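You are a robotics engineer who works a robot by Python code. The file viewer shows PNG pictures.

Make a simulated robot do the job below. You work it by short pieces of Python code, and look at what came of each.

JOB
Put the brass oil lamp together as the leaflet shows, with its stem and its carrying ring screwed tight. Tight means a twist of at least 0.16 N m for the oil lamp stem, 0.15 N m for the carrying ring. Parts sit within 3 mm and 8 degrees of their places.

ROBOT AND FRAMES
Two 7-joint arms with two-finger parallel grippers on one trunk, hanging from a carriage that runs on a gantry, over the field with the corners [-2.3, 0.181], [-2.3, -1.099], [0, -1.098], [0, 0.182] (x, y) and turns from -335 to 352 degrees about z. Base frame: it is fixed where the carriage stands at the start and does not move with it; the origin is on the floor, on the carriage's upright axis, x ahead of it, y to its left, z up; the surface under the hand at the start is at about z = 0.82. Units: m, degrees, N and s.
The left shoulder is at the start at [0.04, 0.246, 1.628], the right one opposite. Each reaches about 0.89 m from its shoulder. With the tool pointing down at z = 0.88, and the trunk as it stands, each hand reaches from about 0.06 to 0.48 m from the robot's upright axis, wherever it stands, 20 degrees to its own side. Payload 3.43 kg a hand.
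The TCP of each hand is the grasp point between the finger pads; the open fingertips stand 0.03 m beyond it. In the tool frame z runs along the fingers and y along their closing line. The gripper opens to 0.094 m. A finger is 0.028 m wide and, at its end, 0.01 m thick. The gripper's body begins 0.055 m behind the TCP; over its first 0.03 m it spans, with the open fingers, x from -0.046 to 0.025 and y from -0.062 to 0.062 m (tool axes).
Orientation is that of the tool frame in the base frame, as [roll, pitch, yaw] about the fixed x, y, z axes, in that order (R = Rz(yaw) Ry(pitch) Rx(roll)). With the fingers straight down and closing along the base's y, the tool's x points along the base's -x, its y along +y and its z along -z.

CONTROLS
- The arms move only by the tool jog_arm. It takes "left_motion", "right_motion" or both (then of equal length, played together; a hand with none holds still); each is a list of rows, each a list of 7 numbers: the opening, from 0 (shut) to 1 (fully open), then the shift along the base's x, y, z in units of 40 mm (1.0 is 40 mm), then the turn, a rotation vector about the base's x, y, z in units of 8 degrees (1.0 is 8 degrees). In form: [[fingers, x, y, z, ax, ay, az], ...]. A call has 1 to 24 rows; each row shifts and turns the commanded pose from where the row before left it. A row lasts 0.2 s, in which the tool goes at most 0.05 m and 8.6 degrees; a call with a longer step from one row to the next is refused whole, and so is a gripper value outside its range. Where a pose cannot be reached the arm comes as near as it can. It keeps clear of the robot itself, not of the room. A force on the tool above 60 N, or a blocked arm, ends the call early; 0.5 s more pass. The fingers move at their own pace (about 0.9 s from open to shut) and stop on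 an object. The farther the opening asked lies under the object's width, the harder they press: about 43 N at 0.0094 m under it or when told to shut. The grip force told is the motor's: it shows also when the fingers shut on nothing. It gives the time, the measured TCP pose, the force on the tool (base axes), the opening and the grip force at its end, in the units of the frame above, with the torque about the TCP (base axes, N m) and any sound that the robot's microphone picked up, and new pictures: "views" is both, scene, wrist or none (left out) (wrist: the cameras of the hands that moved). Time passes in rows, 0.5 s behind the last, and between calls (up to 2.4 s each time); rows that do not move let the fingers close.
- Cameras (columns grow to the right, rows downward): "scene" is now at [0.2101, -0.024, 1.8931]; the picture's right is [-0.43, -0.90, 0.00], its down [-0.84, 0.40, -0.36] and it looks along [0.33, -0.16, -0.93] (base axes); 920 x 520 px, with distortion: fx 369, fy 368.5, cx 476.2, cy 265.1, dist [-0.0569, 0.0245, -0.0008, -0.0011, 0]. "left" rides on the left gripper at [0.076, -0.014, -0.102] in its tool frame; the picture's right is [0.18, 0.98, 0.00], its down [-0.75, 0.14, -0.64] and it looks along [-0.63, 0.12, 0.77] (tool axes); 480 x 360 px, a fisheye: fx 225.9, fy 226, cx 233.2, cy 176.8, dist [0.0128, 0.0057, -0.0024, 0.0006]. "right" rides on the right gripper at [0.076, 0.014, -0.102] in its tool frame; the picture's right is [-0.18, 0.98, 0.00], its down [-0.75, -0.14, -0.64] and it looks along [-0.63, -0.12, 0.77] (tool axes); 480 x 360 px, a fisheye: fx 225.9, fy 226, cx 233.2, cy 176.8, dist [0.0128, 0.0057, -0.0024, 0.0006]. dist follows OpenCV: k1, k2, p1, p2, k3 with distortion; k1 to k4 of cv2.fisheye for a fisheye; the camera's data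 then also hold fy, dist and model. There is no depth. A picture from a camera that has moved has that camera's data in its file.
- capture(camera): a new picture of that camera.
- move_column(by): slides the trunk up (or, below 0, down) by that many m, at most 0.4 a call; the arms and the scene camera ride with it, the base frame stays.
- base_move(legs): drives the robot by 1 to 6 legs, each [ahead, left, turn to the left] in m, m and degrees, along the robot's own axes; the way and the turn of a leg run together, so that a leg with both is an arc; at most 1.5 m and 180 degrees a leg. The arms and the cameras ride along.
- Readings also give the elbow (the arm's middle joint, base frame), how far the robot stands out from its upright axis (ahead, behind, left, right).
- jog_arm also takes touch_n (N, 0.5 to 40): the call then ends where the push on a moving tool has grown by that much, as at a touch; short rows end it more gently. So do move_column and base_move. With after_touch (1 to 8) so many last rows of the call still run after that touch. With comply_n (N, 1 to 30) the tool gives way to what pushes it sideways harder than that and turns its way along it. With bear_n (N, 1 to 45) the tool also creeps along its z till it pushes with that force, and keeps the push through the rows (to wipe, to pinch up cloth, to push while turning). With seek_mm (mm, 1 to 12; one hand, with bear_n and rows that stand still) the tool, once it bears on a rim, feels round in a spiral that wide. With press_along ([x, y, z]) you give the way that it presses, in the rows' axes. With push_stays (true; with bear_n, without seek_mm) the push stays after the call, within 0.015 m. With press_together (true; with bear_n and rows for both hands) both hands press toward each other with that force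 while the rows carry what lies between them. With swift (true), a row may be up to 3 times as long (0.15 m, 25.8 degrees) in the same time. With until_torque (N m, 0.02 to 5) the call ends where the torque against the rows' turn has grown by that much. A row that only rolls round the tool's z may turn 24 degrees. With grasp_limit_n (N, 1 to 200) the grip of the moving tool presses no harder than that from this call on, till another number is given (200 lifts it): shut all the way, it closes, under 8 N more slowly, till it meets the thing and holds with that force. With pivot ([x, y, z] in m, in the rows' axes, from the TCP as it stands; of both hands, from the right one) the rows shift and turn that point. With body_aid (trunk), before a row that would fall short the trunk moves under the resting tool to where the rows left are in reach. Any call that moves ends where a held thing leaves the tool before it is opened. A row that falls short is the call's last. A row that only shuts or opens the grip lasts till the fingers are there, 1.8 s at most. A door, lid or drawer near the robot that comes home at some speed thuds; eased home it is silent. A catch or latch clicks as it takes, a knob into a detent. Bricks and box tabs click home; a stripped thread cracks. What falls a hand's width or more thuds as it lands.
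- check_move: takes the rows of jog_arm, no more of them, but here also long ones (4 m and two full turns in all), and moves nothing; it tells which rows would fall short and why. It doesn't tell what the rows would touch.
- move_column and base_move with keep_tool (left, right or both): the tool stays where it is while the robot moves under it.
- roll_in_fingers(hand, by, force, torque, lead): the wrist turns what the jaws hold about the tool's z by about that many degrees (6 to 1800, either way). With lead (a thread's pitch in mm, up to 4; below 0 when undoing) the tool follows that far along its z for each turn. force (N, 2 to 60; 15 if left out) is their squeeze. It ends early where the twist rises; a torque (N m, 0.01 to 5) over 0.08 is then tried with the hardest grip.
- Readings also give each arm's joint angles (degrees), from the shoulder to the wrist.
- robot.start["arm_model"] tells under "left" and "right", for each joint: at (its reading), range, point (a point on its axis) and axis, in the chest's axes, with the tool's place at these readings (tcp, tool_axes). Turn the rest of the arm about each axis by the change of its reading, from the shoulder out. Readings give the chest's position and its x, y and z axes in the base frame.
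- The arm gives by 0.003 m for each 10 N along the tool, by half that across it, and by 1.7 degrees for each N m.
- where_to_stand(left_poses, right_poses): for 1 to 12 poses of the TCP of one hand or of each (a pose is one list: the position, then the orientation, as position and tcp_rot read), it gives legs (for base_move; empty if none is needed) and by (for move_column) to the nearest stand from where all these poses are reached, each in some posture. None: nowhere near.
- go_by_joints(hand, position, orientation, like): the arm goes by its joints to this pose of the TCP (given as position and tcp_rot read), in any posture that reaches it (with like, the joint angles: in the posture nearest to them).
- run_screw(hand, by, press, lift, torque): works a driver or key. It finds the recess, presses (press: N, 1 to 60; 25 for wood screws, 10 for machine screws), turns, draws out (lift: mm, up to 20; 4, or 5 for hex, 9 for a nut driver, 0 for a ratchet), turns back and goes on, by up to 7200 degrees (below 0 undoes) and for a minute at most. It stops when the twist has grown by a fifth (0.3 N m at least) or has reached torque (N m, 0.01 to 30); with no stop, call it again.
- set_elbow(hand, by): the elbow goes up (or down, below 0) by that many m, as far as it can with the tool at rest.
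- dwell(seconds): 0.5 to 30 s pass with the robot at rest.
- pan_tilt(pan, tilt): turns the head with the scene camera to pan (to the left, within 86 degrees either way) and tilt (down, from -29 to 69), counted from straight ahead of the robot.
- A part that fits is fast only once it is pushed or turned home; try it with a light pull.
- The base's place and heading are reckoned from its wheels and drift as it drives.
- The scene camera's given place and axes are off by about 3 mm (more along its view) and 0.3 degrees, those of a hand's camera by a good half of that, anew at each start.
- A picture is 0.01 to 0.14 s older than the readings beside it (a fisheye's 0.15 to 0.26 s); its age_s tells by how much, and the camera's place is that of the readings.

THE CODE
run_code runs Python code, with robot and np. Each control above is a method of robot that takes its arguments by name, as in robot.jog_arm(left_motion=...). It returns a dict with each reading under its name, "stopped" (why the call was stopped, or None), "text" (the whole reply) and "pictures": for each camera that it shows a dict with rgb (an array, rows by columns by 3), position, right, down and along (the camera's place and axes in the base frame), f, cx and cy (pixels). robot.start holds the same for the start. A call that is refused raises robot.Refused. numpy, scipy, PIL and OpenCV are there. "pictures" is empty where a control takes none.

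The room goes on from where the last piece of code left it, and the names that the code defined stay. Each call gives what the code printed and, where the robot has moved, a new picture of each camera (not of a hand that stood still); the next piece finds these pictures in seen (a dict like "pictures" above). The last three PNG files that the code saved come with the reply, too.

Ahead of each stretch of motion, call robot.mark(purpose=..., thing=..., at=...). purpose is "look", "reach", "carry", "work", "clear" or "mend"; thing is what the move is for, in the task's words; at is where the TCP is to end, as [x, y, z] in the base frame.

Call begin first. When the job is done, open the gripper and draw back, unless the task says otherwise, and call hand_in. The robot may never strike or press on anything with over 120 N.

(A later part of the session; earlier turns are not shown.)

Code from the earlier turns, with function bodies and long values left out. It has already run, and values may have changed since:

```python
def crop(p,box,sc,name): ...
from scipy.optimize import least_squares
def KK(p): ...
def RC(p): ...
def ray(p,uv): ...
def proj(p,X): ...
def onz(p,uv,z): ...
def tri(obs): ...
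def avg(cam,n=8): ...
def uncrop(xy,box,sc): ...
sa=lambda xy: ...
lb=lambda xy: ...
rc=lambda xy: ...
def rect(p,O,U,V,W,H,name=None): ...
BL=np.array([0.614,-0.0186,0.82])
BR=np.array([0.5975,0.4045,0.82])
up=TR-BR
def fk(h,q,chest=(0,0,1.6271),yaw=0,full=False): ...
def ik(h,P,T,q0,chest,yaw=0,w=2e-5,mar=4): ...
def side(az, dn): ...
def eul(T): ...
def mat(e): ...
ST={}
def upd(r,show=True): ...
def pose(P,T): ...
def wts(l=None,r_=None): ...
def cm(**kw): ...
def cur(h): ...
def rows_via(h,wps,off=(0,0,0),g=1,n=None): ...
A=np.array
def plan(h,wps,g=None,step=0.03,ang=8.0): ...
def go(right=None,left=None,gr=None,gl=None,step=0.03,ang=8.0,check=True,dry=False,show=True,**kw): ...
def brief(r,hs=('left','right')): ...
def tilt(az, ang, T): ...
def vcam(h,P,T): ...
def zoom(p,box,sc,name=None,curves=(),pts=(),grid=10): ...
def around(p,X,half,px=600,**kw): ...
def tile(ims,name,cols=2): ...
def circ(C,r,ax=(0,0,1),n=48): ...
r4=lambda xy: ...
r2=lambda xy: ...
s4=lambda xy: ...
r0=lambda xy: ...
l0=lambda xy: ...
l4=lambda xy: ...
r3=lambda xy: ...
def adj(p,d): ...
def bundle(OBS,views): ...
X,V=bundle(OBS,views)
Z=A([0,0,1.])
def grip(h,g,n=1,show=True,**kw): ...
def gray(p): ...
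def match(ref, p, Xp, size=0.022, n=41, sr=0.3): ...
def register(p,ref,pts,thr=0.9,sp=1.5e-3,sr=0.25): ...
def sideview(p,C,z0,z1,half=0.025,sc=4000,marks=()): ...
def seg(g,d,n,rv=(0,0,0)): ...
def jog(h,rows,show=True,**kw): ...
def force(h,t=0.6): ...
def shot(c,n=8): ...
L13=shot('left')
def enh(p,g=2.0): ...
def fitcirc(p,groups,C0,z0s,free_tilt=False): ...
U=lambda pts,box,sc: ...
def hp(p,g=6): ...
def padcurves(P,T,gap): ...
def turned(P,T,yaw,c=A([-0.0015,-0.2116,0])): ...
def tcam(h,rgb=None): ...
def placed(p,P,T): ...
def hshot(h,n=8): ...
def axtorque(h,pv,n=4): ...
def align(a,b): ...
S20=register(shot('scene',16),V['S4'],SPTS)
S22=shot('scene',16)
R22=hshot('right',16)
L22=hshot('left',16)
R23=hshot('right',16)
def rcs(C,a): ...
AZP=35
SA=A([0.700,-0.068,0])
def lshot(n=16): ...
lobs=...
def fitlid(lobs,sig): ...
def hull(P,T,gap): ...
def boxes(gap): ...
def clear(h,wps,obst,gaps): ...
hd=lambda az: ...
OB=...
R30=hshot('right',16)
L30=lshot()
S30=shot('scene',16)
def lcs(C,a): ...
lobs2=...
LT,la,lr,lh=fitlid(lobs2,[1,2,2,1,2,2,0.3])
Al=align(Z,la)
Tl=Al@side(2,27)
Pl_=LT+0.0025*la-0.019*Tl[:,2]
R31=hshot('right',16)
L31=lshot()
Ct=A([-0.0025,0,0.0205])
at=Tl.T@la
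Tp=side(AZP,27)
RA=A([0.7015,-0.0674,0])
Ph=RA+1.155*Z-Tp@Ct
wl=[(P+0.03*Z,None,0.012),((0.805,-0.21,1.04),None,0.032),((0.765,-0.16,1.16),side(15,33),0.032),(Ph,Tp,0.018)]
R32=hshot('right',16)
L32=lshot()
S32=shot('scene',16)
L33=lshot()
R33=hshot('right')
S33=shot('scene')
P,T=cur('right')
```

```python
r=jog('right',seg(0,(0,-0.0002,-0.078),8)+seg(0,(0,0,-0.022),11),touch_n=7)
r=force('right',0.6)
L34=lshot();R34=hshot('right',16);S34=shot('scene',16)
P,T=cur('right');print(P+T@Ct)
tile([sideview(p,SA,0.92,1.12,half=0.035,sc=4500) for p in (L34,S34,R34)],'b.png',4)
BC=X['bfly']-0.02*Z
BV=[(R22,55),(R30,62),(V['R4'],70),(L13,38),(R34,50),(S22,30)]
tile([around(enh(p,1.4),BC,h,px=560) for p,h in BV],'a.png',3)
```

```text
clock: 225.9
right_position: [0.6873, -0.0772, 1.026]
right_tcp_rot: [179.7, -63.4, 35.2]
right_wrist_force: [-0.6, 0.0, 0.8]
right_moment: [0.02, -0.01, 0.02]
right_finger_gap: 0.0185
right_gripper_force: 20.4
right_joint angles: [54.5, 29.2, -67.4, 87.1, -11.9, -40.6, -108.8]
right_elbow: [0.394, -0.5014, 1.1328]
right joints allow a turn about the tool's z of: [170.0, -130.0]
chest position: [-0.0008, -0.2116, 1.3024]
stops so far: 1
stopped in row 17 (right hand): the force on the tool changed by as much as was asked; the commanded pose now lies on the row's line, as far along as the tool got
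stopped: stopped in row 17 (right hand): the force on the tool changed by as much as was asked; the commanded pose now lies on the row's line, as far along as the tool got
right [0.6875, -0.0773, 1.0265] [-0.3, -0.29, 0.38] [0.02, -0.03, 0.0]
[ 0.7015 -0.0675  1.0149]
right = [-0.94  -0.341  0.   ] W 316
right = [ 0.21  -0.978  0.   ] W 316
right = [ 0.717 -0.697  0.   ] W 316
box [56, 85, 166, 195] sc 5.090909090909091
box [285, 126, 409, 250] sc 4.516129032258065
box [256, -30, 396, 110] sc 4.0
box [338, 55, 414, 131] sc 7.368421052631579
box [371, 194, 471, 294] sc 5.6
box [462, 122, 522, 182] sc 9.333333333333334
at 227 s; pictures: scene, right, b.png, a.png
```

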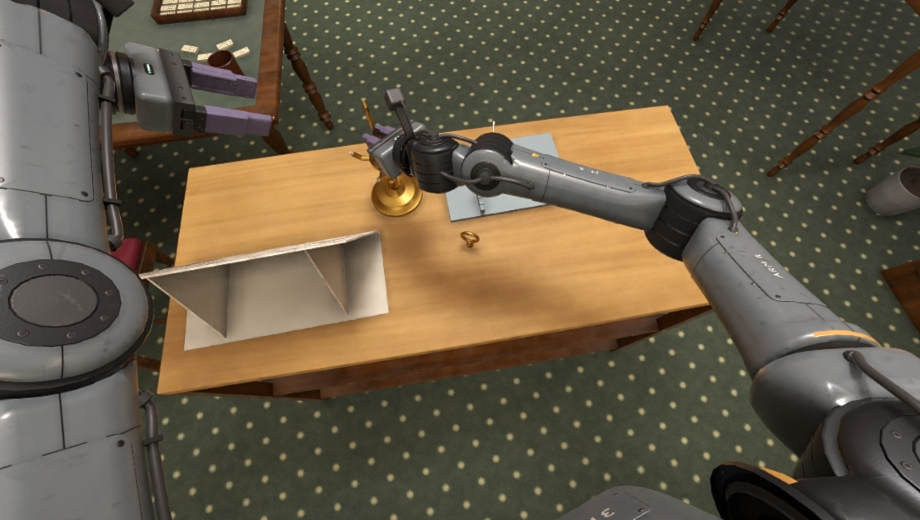

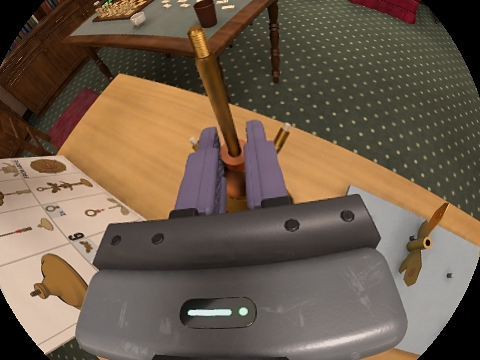

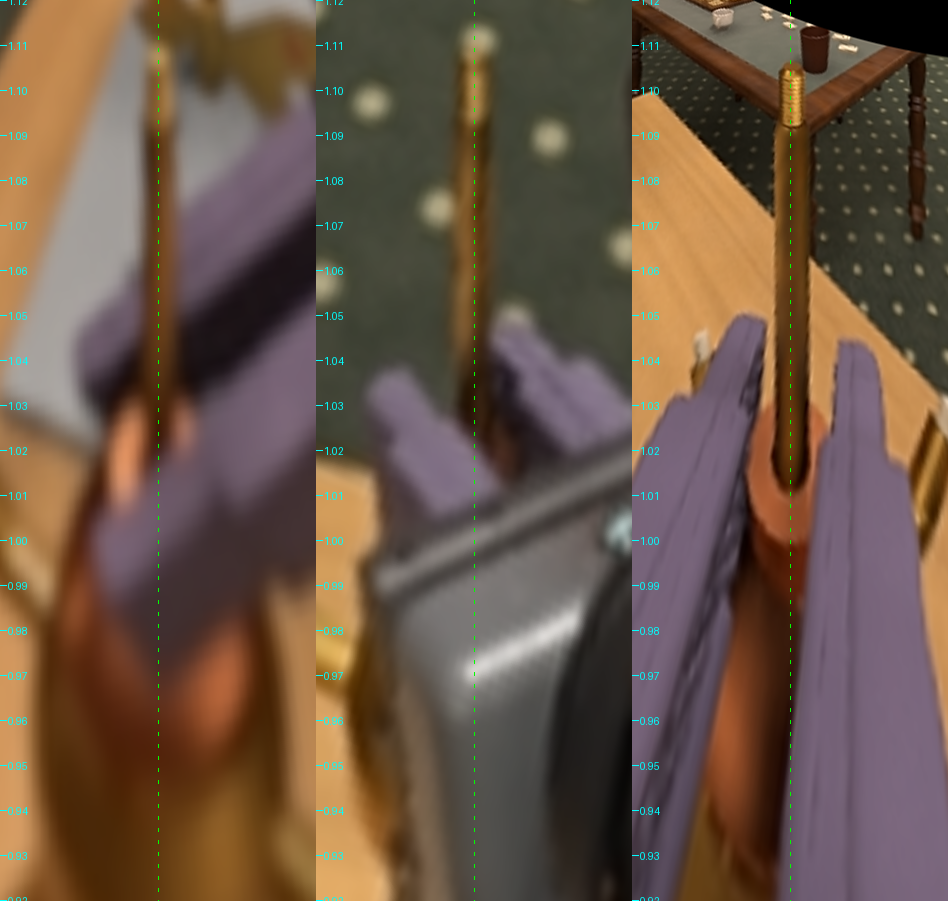

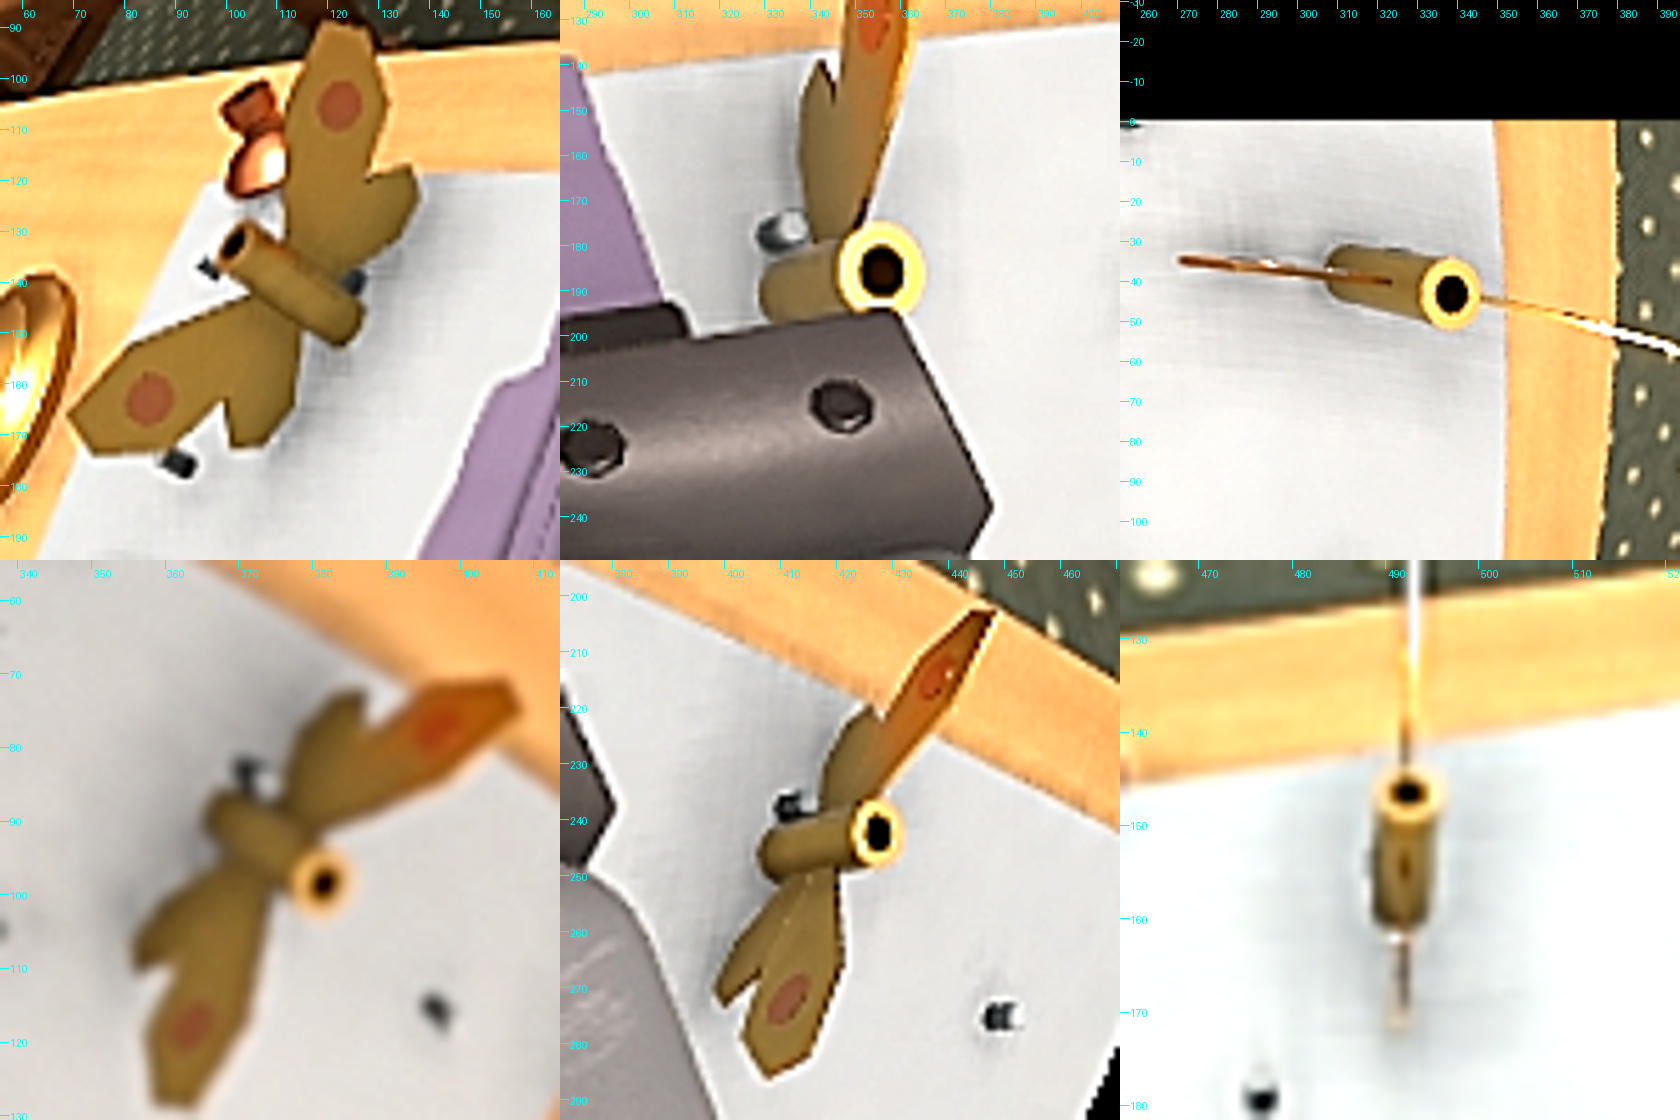

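```python
bx=[((56,85),560/110),((285,126),560/124),((256,-30),4.0),((338,55),560/76),((371,194),5.6),((462,122),560/60)]
ob=lambda i,xy:(BV[i][0],uncrop((xy[0]-560*(i%3),xy[1]-560*(i//3)),*bx[i]))
B={}
for k,o in {'top':[ob(0,(234,245)),ob(1,(881,271)),ob(2,(1451,293)),ob(3,(324,883)),ob(4,(879,833)),ob(5,(1408,794))],
'dotW':[ob(0,(150,398)),ob(3,(193,1026)),ob(4,(788,1000))],'dotE':[ob(0,(339,107)),ob(3,(435,730)),ob(4,(936,678)),ob(1,(874,15))],
'tipW':[ob(0,(68,415)),ob(3,(192,1106)),ob(4,(810,1056))],'tipE':[ob(0,(320,14)),ob(3,(521,710)),ob(4,(996,612))],
'outW':[ob(0,(92,456)),ob(3,(153,1103)),ob(4,(767,1079))],'outE':[ob(0,(365,27)),ob(3,(505,680)),ob(4,(973,610))],
'notchW':[ob(0,(224,400)),ob(3,(174,966)),ob(4,(762,975))],'notchE':[ob(0,(367,181)),ob(3,(365,725)),ob(1,(838,112))]}.items():
    B[k],e=tri(o);print(k,B[k],[x.tolist() for x in e])
for k in('dot','tip','out','notch'):
    d=B[k+'E']-B[k+'W'];print(k,np.linalg.norm(d).round(4),'az',np.degrees(np.arctan2(d[1],d[0])).round(1),'slope',np.degrees(np.arcsin(d[2]/np.linalg.norm(d))).round(1),(B[k+'E']+B[k+'W'])/2)
```

```text
top [ 0.7595 -0.3047  0.8738] [[-0.7, 0.8], [0.9, 0.5], [-0.8, -0.5], [0.4, -1.4], [0.7, 0.3], [-0.1, 0.0]]
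dotW [ 0.7145 -0.2948  0.8711] [[-1.0, 1.4], [0.3, -1.5], [0.7, 0.4]]
dotE [ 0.8044 -0.3134  0.8709] [[-0.8, 0.8], [0.4, -1.5], [0.3, 0.6], [0.7, 0.5]]
tipW [ 0.7011 -0.2926  0.8901] [[-0.9, 1.3], [0.5, -1.1], [0.1, 0.1]]
tipE [ 0.8181 -0.3155  0.8913] [[-0.8, 1.8], [0.7, -1.3], [0.8, 0.2]]
outW [ 0.6948 -0.2916  0.8783] [[-0.9, 1.2], [0.4, -1.2], [0.3, 0.2]]
outE [ 0.8234 -0.3177  0.8787] [[-0.9, 1.8], [0.4, -1.6], [1.1, 0.4]]
notchW [ 0.7225 -0.2972  0.8508] [[-1.3, 2.1], [0.7, -1.7], [0.5, 0.1]]
notchE [ 0.7943 -0.3123  0.8496] [[-0.4, 0.9], [-0.2, 0.0], [0.4, -1.9]]
dot 0.0918 az -11.7 slope -0.2 [ 0.7595 -0.3041  0.871 ]
tip 0.1192 az -11.1 slope 0.6 [ 0.7596 -0.304   0.8907]
out 0.1312 az -11.5 slope 0.2 [ 0.7591 -0.3046  0.8785]
notch 0.0733 az -11.9 slope -0.9 [ 0.7584 -0.3048  0.8502]
at 227 s; pictures: none, as the robot has not moved
```

```python
BA=A([0.7595,-0.3047,0]);Tb=side(-11.5,30);Pb=BA+0.862*Z-0.020*Tb[:,2];Ppre=Pb-0.025*Tb[:,2]+0.035*Z
P,T=cur('right')
OB['bfly']=A([BA+sg*u*hd(-11.5)+z*Z for sg in(1,-1) for u,z in((0,.874),(0,.85),(.0596,.891),(.0656,.878),(.04,.886),(.025,.874),(.055,.86),(.043,.84))])
OB['rest']=A([[x,-0.25,0.853] for x in(.62,.635,.65,.665)])
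wl=[(P-0.04*T[:,2]+0.005*Z,None,0.016),((0.675,-0.22,1.02),side(5,30),0.03),(Ppre+A([-0.008,0.002,0.02]),Tb,0.028),(Ppre,Tb,0.012)]
clear('right',wl+[(Pb,Tb)],OB,[.036]*5)
robot.mark(purpose='clear',thing='reservoir lid',at=A(wl[0][0]).round(4).tolist())
grip('right',0.38,show=False)
robot.mark(purpose='reach',thing='butterfly screen',at=Pb.round(4).tolist())
r=go(right=wl)
force('right',0.8)
R35=hshot('right',16);L35=lshot();S35=shot('scene',16)
def bcs(C,a): return [circ(C+h*a,r_,a) for r_,h in((.0072,0),(.0072,-.047))]
tile([around(enh(R35,1.3),BA+0.86*Z,60,px=600,curves=c,pts=[B[k] for k in('tipE','tipW','outE','outW')] if c else ()) for c in ((),bcs(BA+.874*Z,Z))],'a.png')
tile([sideview(p,SA,0.88,1.12,half=0.05,sc=3500) for p in (L30,L35,S30,S35)],'b.png',4)
```

```text
{'spouts': (0.0329, (1, 0.64, 6)), 'stem': (0.0175, (0, 0.0, 6)), 'bfly': (0.0089, (4, 1.0, 0)), 'ring': (0.0514, (4, 1.0, 1)), 'rest': (0.0135, (4, 1.0, 0))}
clock: 230.8
right_position: [0.7224, -0.2969, 0.9186]
right_tcp_rot: [-179.6, -60.1, -11.8]
right_wrist_force: [-0.3, 0.1, 0.3]
right_moment: [0.02, -0.03, -0.01]
right_finger_gap: 0.0358
right_gripper_force: 0.0
right_joint angles: [50.2, 38.2, -78.6, 82.9, 8.8, -67.2, -91.8]
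right_elbow: [0.3697, -0.5508, 1.1213]
right joints allow a turn about the tool's z of: [230.0, -180.0]
chest position: [-0.0009, -0.2116, 1.3024]
stops so far: 1
stopped: None
right [0.7225, -0.2972, 0.9187] [-0.1, 0.01, 0.13] [-0.01, -0.02, 0.02]
box [181, 93, 301, 213] sc 5.0
box [181, 93, 301, 213] sc 5.0
right = [-0.94  -0.341  0.   ] W 351
right = [-0.94  -0.341  0.   ] W 351
right = [ 0.21  -0.978  0.   ] W 351
right = [ 0.21  -0.978  0.   ] W 351
at 232 s; pictures: scene, right, a.png, b.png
```

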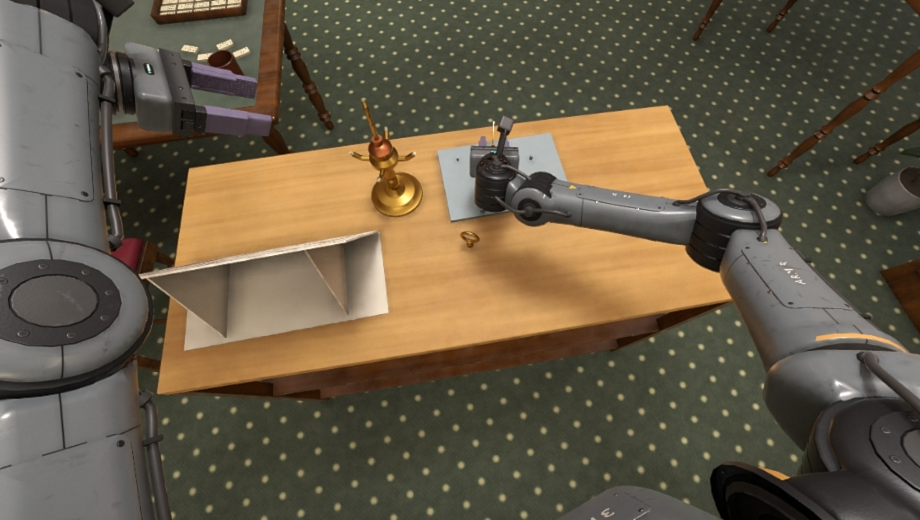

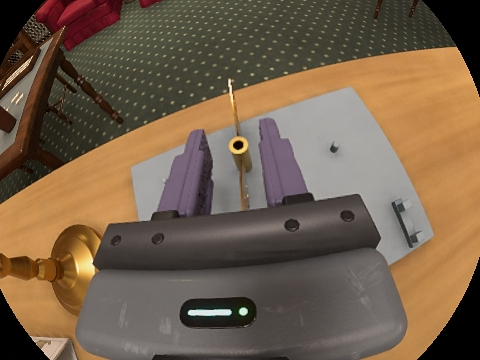

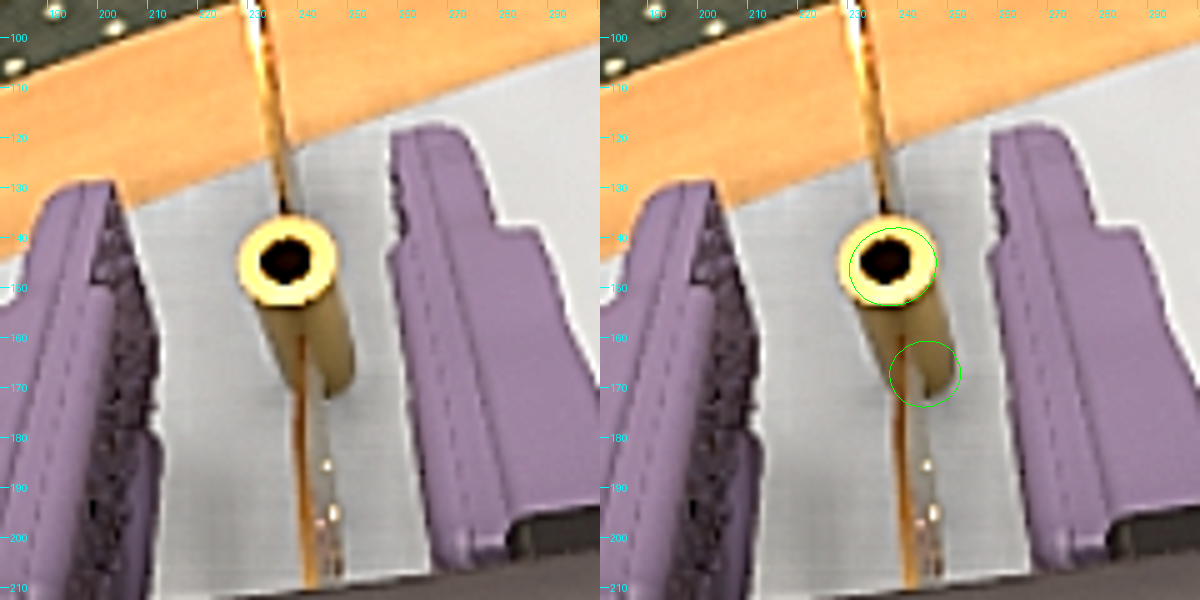

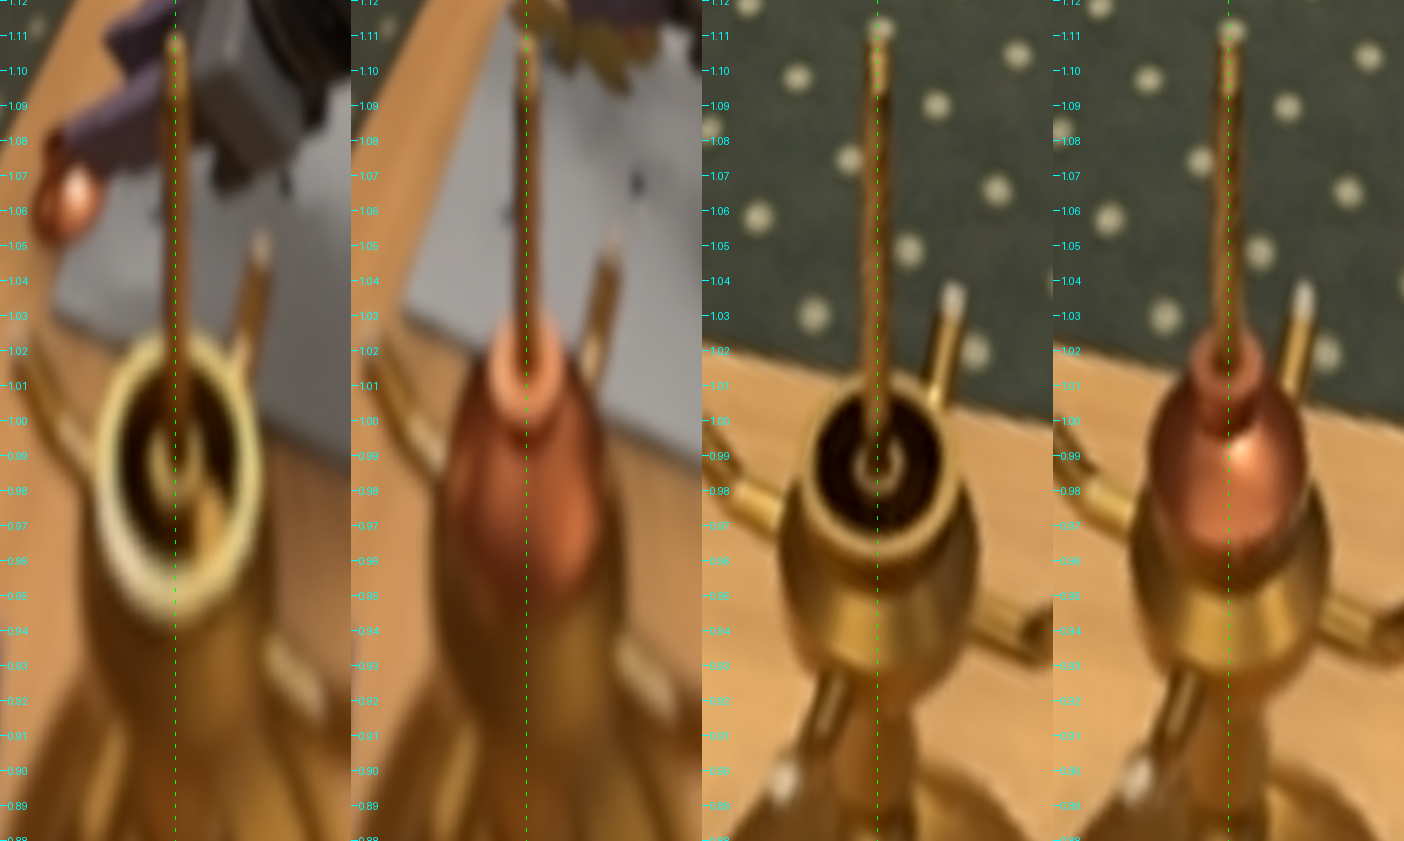

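```python
Bn=onz(R35,uncrop((285,261),(181,93),5),0.874);print(Bn)
BA=A([Bn[0],Bn[1],0]);Pb=BA+0.862*Z-0.020*Tb[:,2]
r=go(right=[(Pb,Tb,0.011)],gr=0.3,show=False)
force('right',0.5)
R36=hshot('right',16)
r=grip('right',0.0,grasp_limit_n=22)
force('right',0.5)
R37=hshot('right',16);P37,T37=cur('right')
tile([around(enh(p,1.3),BA+0.86*Z,60,px=600,curves=bcs(BA+.874*Z,Z)) for p in (R36,R37)],'a.png')
```

```text
[ 0.7609 -0.3038  0.874 ]
right [0.7426, -0.3009, 0.8738] [0.47, 0.23, -0.11] [-0.01, 0.01, -0.05]
clock: 234.8
right_position: [0.7427, -0.3009, 0.8737]
right_tcp_rot: [179.3, -60.3, -10.8]
right_wrist_force: [0.2, -0.5, -0.3]
right_mean force: [-0.01, -0.09, -0.07]
right_moment: [0.03, -0.01, 0.03]
right_finger_gap: 0.0156
right_gripper_force: 20.3
right_joint angles: [49.9, 33.1, -81.3, 70.6, 10.3, -60.2, -90.4]
right_elbow: [0.3754, -0.5256, 1.1102]
right joints allow a turn about the tool's z of: [240.0, -170.0]
chest position: [-0.0008, -0.2116, 1.3024]
stops so far: 1
stopped: None
right [0.7427, -0.3009, 0.8737] [-0.26, 0.19, 0.35] [0.01, 0.01, 0.01]
box [174, 90, 294, 210] sc 5.0
box [174, 90, 294, 210] sc 5.0
at 235 s; pictures: scene, right, a.png
```

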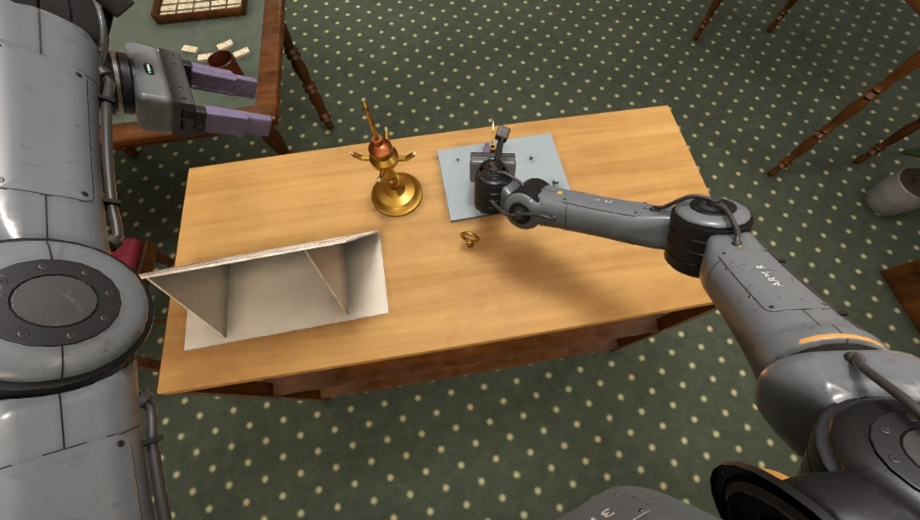

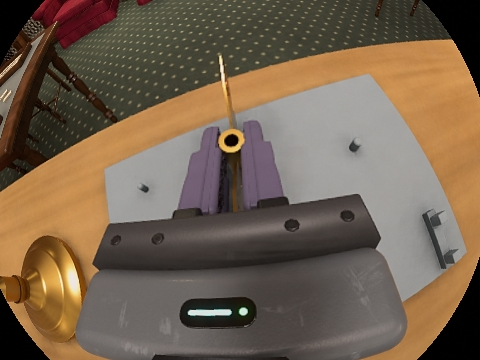

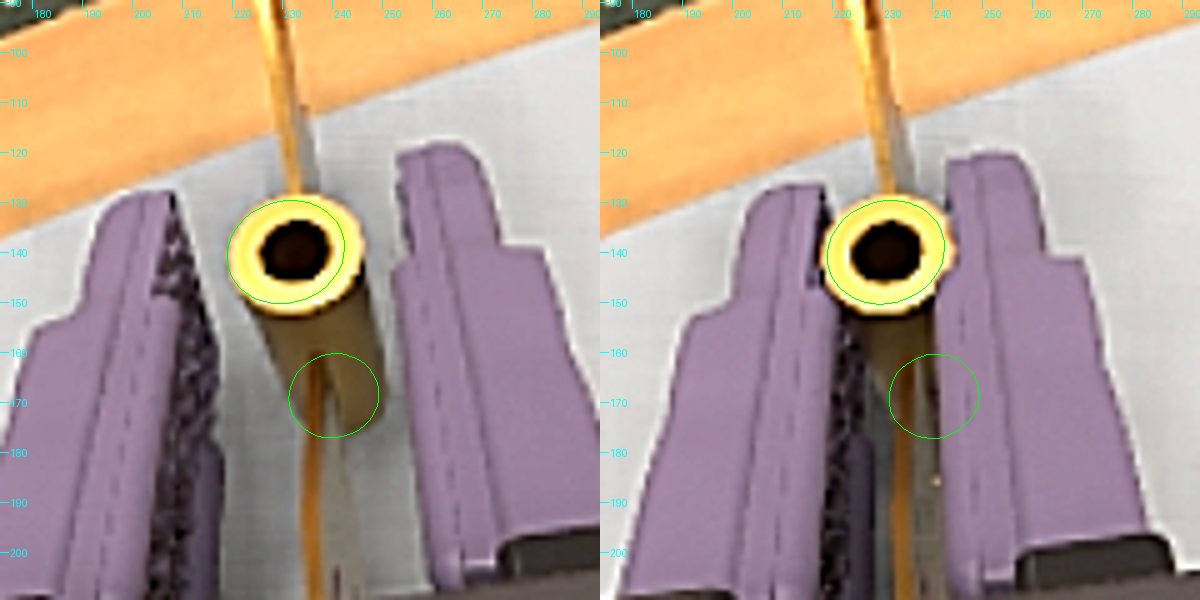

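```python
P,T=cur('right');top=onz(R37,uncrop((286,251),(174,90),5),0.874);Ct=T.T@(top-P);at=T.T@Z;print(Ct,at)
Ct[1]=0;at[1]=0;at/=np.linalg.norm(at)
Tp=side(AZP,np.degrees(np.arcsin(-at[2])));print(Tp@at)
RA=A([0.7017,-0.0672,0]);Ph=RA+1.166*Z-Tp@Ct
wl=[(P+0.03*Z,None,0.012),((0.72,-0.18,1.165),side(22,30),0.032),(Ph,Tp,0.018)]
clear('right',wl,{k:OB[k] for k in('spouts','stem','ring')},[.016]*3)
robot.mark(purpose='carry',thing='butterfly screen',at=(RA+1.062*Z-Tp@Ct).round(4).tolist())
r=go(right=wl)
force('right',0.9)
R38=hshot('right',16);L38=lshot();S38=shot('scene',16)
P,T=cur('right');print(P+T@Ct,T@at)
tile([zoom(enh(p,1.3),(174,40,294,210),4) for p in (R37,R38)],'a.png')
tile([sideview(enh(p,1.3),SA,1.03,1.19,half=0.075 if p is L38 else 0.03,sc=5000) for p in (L38,R38)],'b.png',4)
```

```text
[ 0.0094 -0.0007  0.0158] [ 0.8686  0.0061 -0.4954]
[0. 0. 1.]
{'spouts': (0.0706, (1, 0.36, 0)), 'stem': (0.0306, (2, 0.86, 6)), 'ring': (0.0517, (0, 0.0, 1))}
clock: 239.6
right_position: [0.6875, -0.0782, 1.1634]
right_tcp_rot: [-179.9, -60.0, 34.8]
right_wrist_force: [-0.6, 0.2, -0.5]
right_moment: [0.0, 0.04, 0.02]
right_finger_gap: 0.0156
right_gripper_force: 20.0
right_joint angles: [59.0, 23.5, -44.9, 91.0, -46.6, -50.9, -97.8]
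right_elbow: [0.4084, -0.4687, 1.1588]
right joints allow a turn about the tool's z of: [180.0, -140.0]
chest position: [-0.0013, -0.2108, 1.3026]
stops so far: 1
stopped: None
right [0.687, -0.078, 1.163] [-0.06, -0.19, -1.1] [-0.02, 0.03, -0.02]
[ 0.7021 -0.0675  1.1632] [0.0053 0.0016 1.    ]
right = [-0.94  -0.341  0.   ] W 751
right = [ 0.733 -0.68   0.   ] W 301
at 240 s; pictures: scene, right, a.png, b.png
```

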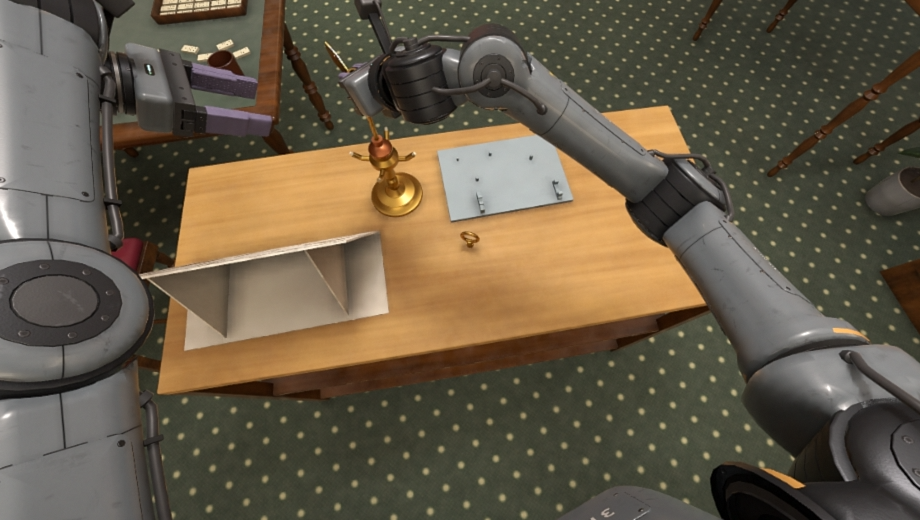

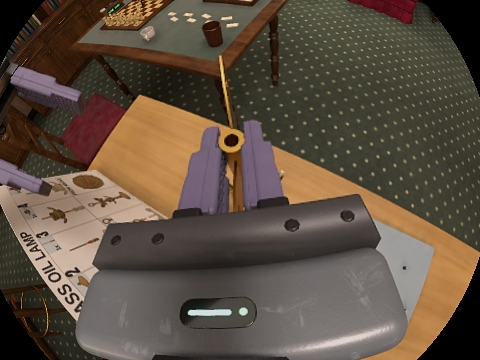

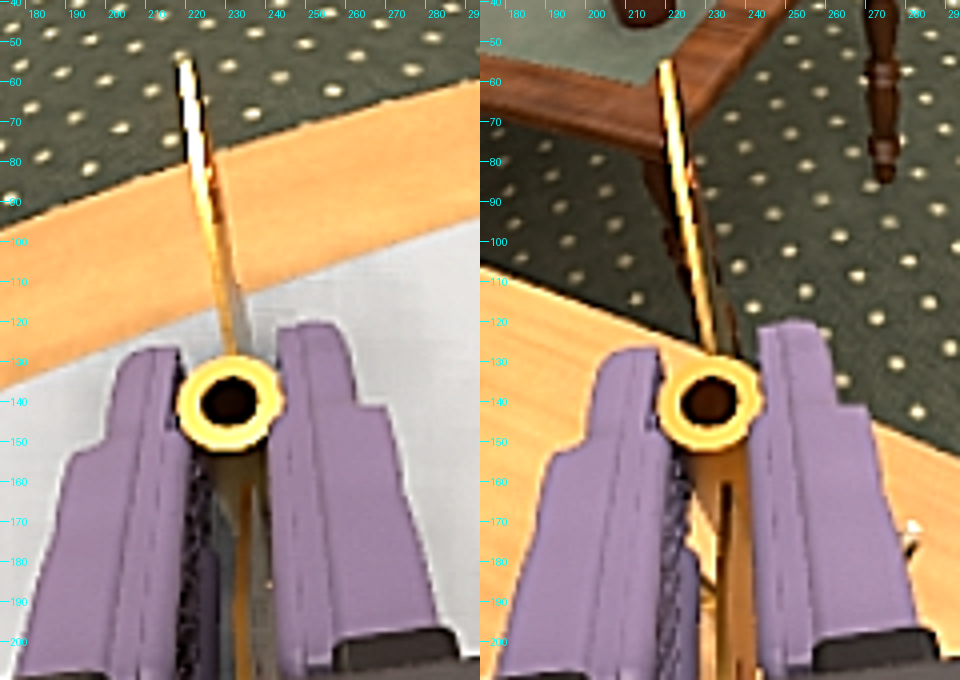

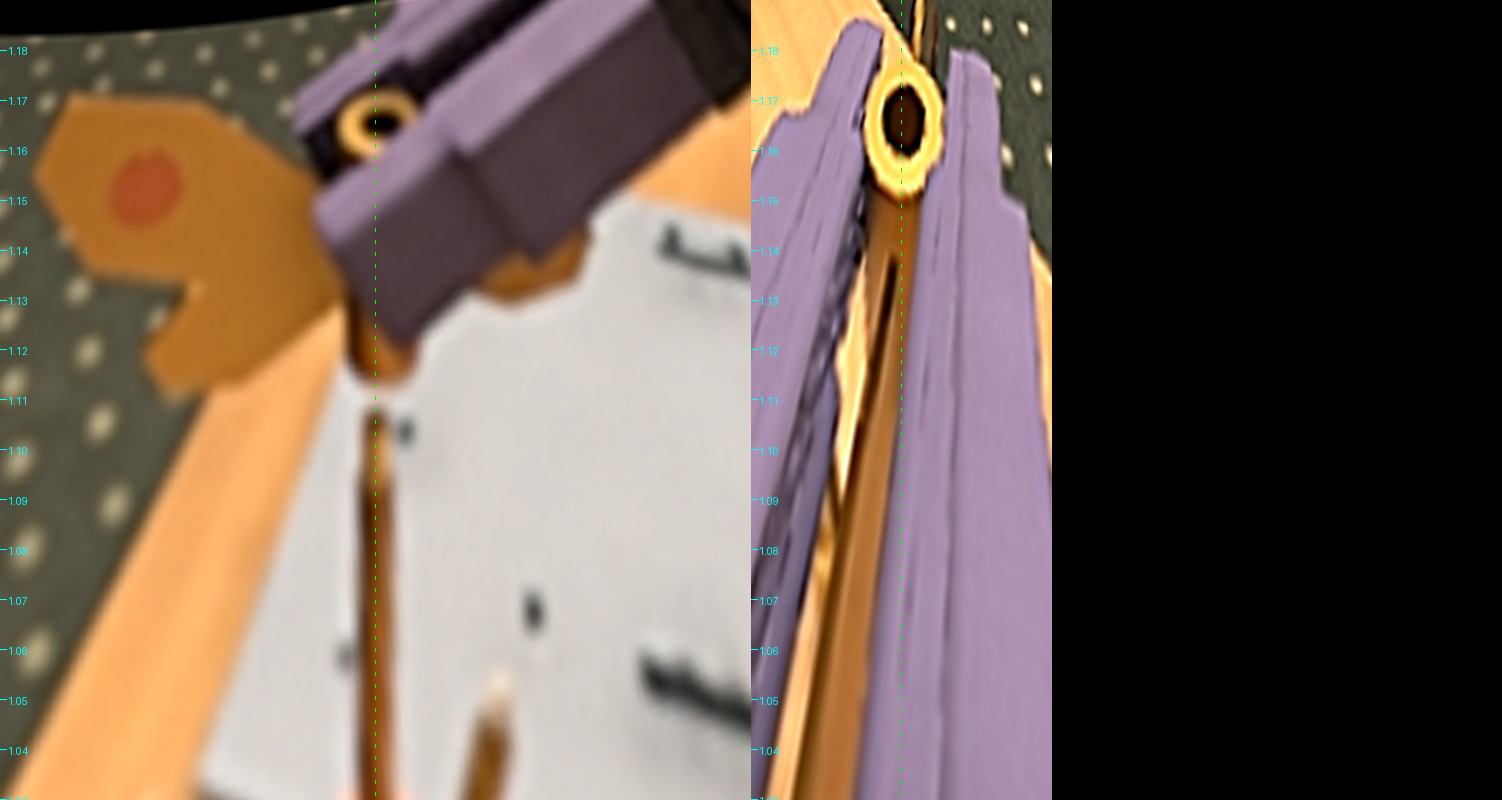

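```python
r=jog('right',seg(0,(0.0011,0.0008,-0.005),3)+seg(0,(0,0,-0.036),14),touch_n=5)
if not r['stopped']:
    r=jog('right',seg(0,(0,0,-0.048),6)+seg(0,(0,0,-0.024),12),touch_n=7)
r=force('right',0.6)
L39=lshot();R39=hshot('right',16);S39=shot('scene',16)
P,T=cur('right');print(P+T@Ct)
tile([sideview(enh(p,1.3),SA,0.96,1.14,half=0.075,sc=4000) for p in (L39,R39)],'b.png',4)
RC0=A([0.548,-0.2175,0.85])
RV=[(R22,24),(R23,26),(S22,16),(S20,16),(V['R4'],34),(L22,16)]
tile([around(enh(p,1.3),RC0,h,px=500) for p,h in RV],'a.png',3)
```

```text
clock: 244.4
right_position: [0.6873, -0.077, 1.1226]
right_tcp_rot: [-179.8, -60.0, 34.8]
right_wrist_force: [-0.4, -0.4, 0.0]
right_moment: [-0.01, -0.01, 0.0]
right_finger_gap: 0.0156
right_gripper_force: 20.8
right_joint angles: [56.5, 25.4, -49.6, 90.6, -37.7, -48.8, -102.0]
right_elbow: [0.4039, -0.4791, 1.1467]
right joints allow a turn about the tool's z of: [160.0, -140.0]
chest position: [-0.0013, -0.2108, 1.3026]
stops so far: 1
stopped: None
clock: 249.0
right_position: [0.6873, -0.0757, 1.0587]
right_tcp_rot: [-179.8, -60.0, 34.8]
right_wrist_force: [-0.1, -0.8, 0.5]
right_moment: [-0.01, 0.0, 0.02]
right_finger_gap: 0.0156
right_gripper_force: 20.5
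right_joint angles: [52.4, 26.6, -55.9, 88.4, -24.7, -45.2, -108.7]
right_elbow: [0.3888, -0.4884, 1.1247]
right joints allow a turn about the tool's z of: [150.0, -140.0]
chest position: [-0.0013, -0.2108, 1.303]
stops so far: 1
stopped in row 17 (right hand): the force on the tool changed by as much as was asked; the commanded pose now lies on the row's line, as far along as the tool got
stopped: stopped in row 17 (right hand): the force on the tool changed by as much as was asked; the commanded pose now lies on the row's line, as far along as the tool got
right [0.6873, -0.0757, 1.0587] [-0.8, -0.18, 0.65] [-0.03, 0.01, 0.02]
[ 0.7024 -0.0652  1.0589]
right = [-0.94  -0.341  0.   ] W 601
right = [ 0.719 -0.695  0.   ] W 601
box [16, 234, 64, 282] sc 10.416666666666666
box [-4, 258, 48, 310] sc 9.615384615384615
box [454, 222, 486, 254] sc 15.625
box [383, 241, 415, 273] sc 15.625
box [33, -30, 101, 38] sc 7.352941176470588
box [276, 97, 308, 129] sc 15.625
at 250 s; pictures: scene, right, b.png, a.png
```

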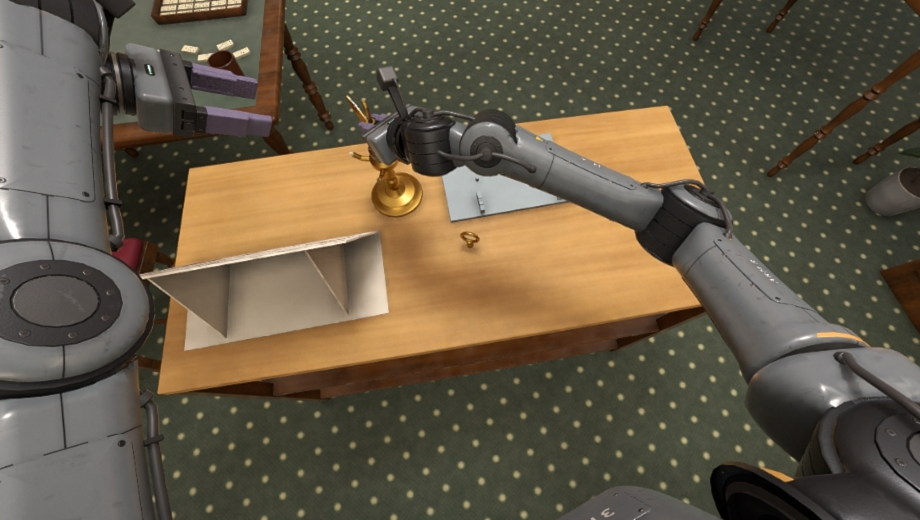

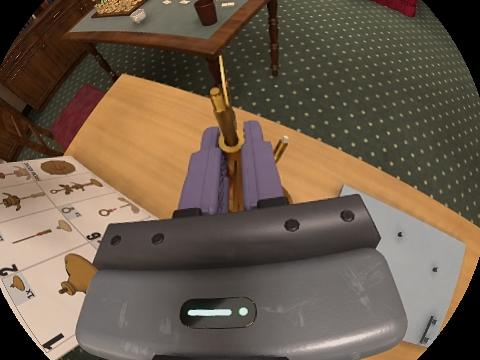

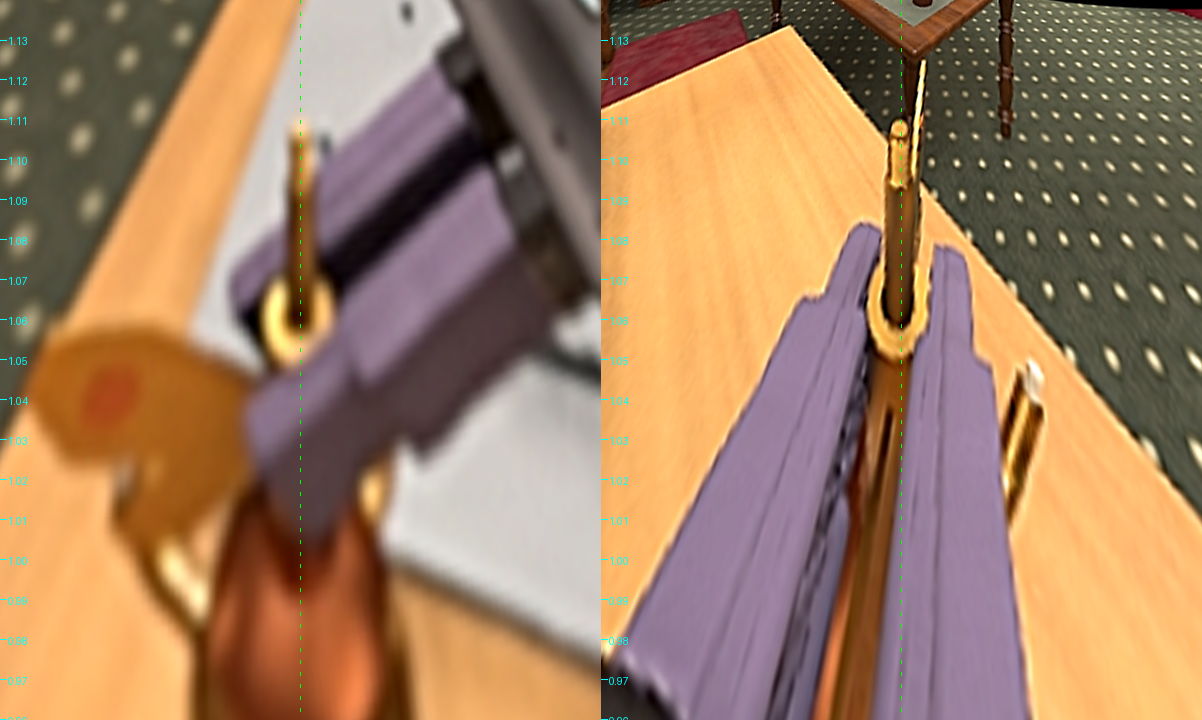

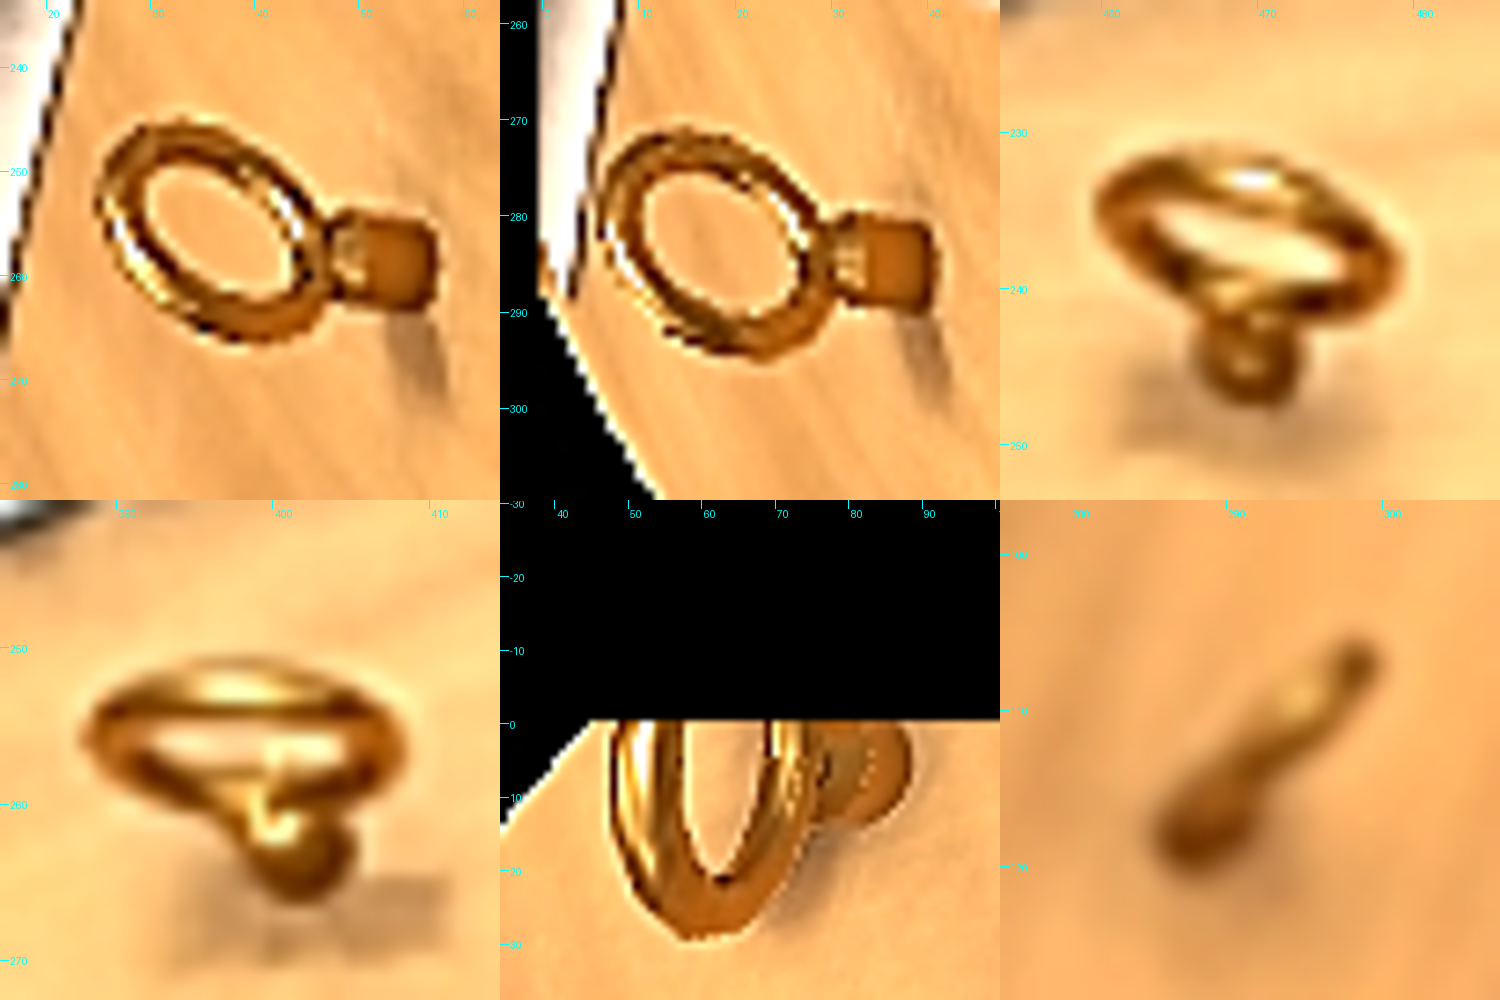

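```python
rb=[((16,234),500/48),((-4,258),500/52),((454,222),15.625),((383,241),15.625),((33,-30),500/68),((276,97),15.625)]
ro=lambda i,xy:uncrop((xy[0]-500*(i%3),xy[1]-500*(i//3)),*rb[i])
wire={0:[(120,200),(135,158),(185,141),(245,165),(295,215),(313,270),(295,312),(255,326),(190,300),(140,255)],
1:[(619,215),(635,170),(685,150),(745,172),(795,218),(815,270),(798,320),(760,340),(690,318),(640,270)],
2:[(1115,205),(1150,180),(1220,173),(1300,197),(1360,235),(1380,272),(1350,298),(1290,305),(1190,283),(1135,245)],
3:[(105,740),(140,705),(240,686),(340,707),(381,745),(350,782),(180,785),(125,765)],
4:[(632,740),(632,820),(660,885),(705,910),(755,880),(785,810),(795,740)]}
base={0:(425,262),1:(922,262),2:(1252,365),3:(303,858),5:(1188,845)}
def ringc(C,az,R,n=200): return circ(C,R,hd(az+90),n)
def f(x):
    C=x[:3];res=[]
    for i,(p,h) in enumerate(RV):
        o=x[6+2*i:8+2*i];res+=list(o/1.0)
        c=proj(p,ringc(C,x[3],x[4]))+o
        for q in wire.get(i,[]):
            q=A(ro(i,q));j=np.argmin(np.linalg.norm(c[:-1]-q,axis=1));t=c[j+1]-c[j-1 if j else -2];n=A([t[1],-t[0]])/np.linalg.norm(t);res.append((q-c[j])@n/0.3)
        if i in base: res+=list((proj(p,C-x[5]*Z)+o-ro(i,base[i]))/0.6)
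    return res
rr=least_squares(f,np.r_[.548,-.2175,.857,65,.018,.037,np.zeros(12)],x_scale=np.r_[[1e-3]*3,1,1e-3,1e-3,np.ones(12)],loss='soft_l1');print(rr.x,np.std(rr.fun))
RG,raz,rR,rH=rr.x[:3],rr.x[3],rr.x[4],rr.x[5]
P,T=cur('right');Tg=side(raz,90);Pg=RG+0.0235*Z
OB['bfly']=A([SA+sg*u*hd(35)+(z+0.186)*Z for sg in(1,-1) for u,z in((0,.874),(0,.85),(.0596,.891),(.0656,.878),(.04,.886),(.025,.874),(.055,.86),(.043,.84))])
OB['leaflet']=A([BL+t*up+u*(BR-BL) for t in np.linspace(0,1.03,10) for u in(0,.1,.2)])
wl=[(P-0.055*T[:,2]+0.035*Z,None,0.02),((0.565,-0.19,1.06),side(50,62),0.028),(Pg+0.045*Z,Tg,0.028)]
clear('right',wl+[(Pg,Tg)],{k:OB[k] for k in('spouts','stem','bfly','leaflet')},[.036]*4)
go(right=wl+[(Pg,Tg)],gr=.38,dry=True)
for yaw,z in((30,1.56),(33,1.56),(35,1.58)):
    print(yaw,z,[ik('right',SA+1.155*Z,side(a,90),A([50,0,0,45,0,-90,q7]),(0,-0.21,z),yaw)[0].round().tolist() for a,q7 in((20,-160),(-160,0),(40,160))])
```

```text
[ 0.5471 -0.2164  0.8578 67.2142  0.0181  0.0389  1.243  -1.4289  1.3678 -1.0868  0.1424  0.2845  0.1455 -0.0705  0.317   1.1609  0.2132 -0.0952] 1.074060169524377
{'spouts': (0.0644, (3, 1.0, 2)), 'stem': (0.017, (0, 0.07, 5)), 'bfly': (0.0071, (0, 0.0, 0)), 'leaflet': (0.109, (3, 1.0, 2))}
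16 rows: every row is in reach
30 1.56 [[49.0, -1.0, -1.0, 44.0, -4.0, -93.0, -165.0], [49.0, -2.0, -2.0, 44.0, 6.0, -92.0, 7.0], [49.0, -2.0, -2.0, 44.0, 6.0, -92.0, 167.0]]
33 1.56 [[45.0, 1.0, 2.0, 50.0, -4.0, -95.0, -165.0], [45.0, 1.0, -0.0, 50.0, 6.0, -95.0, 6.0], [45.0, 1.0, -0.0, 50.0, 6.0, -95.0, 166.0]]
35 1.58 [[43.0, 3.0, 3.0, 51.0, -4.0, -94.0, -165.0], [43.0, 2.0, 2.0, 51.0, 6.0, -94.0, 6.0], [43.0, 2.0, 2.0, 51.0, 6.0, -94.0, 166.0]]
at 250 s; pictures: scene
```

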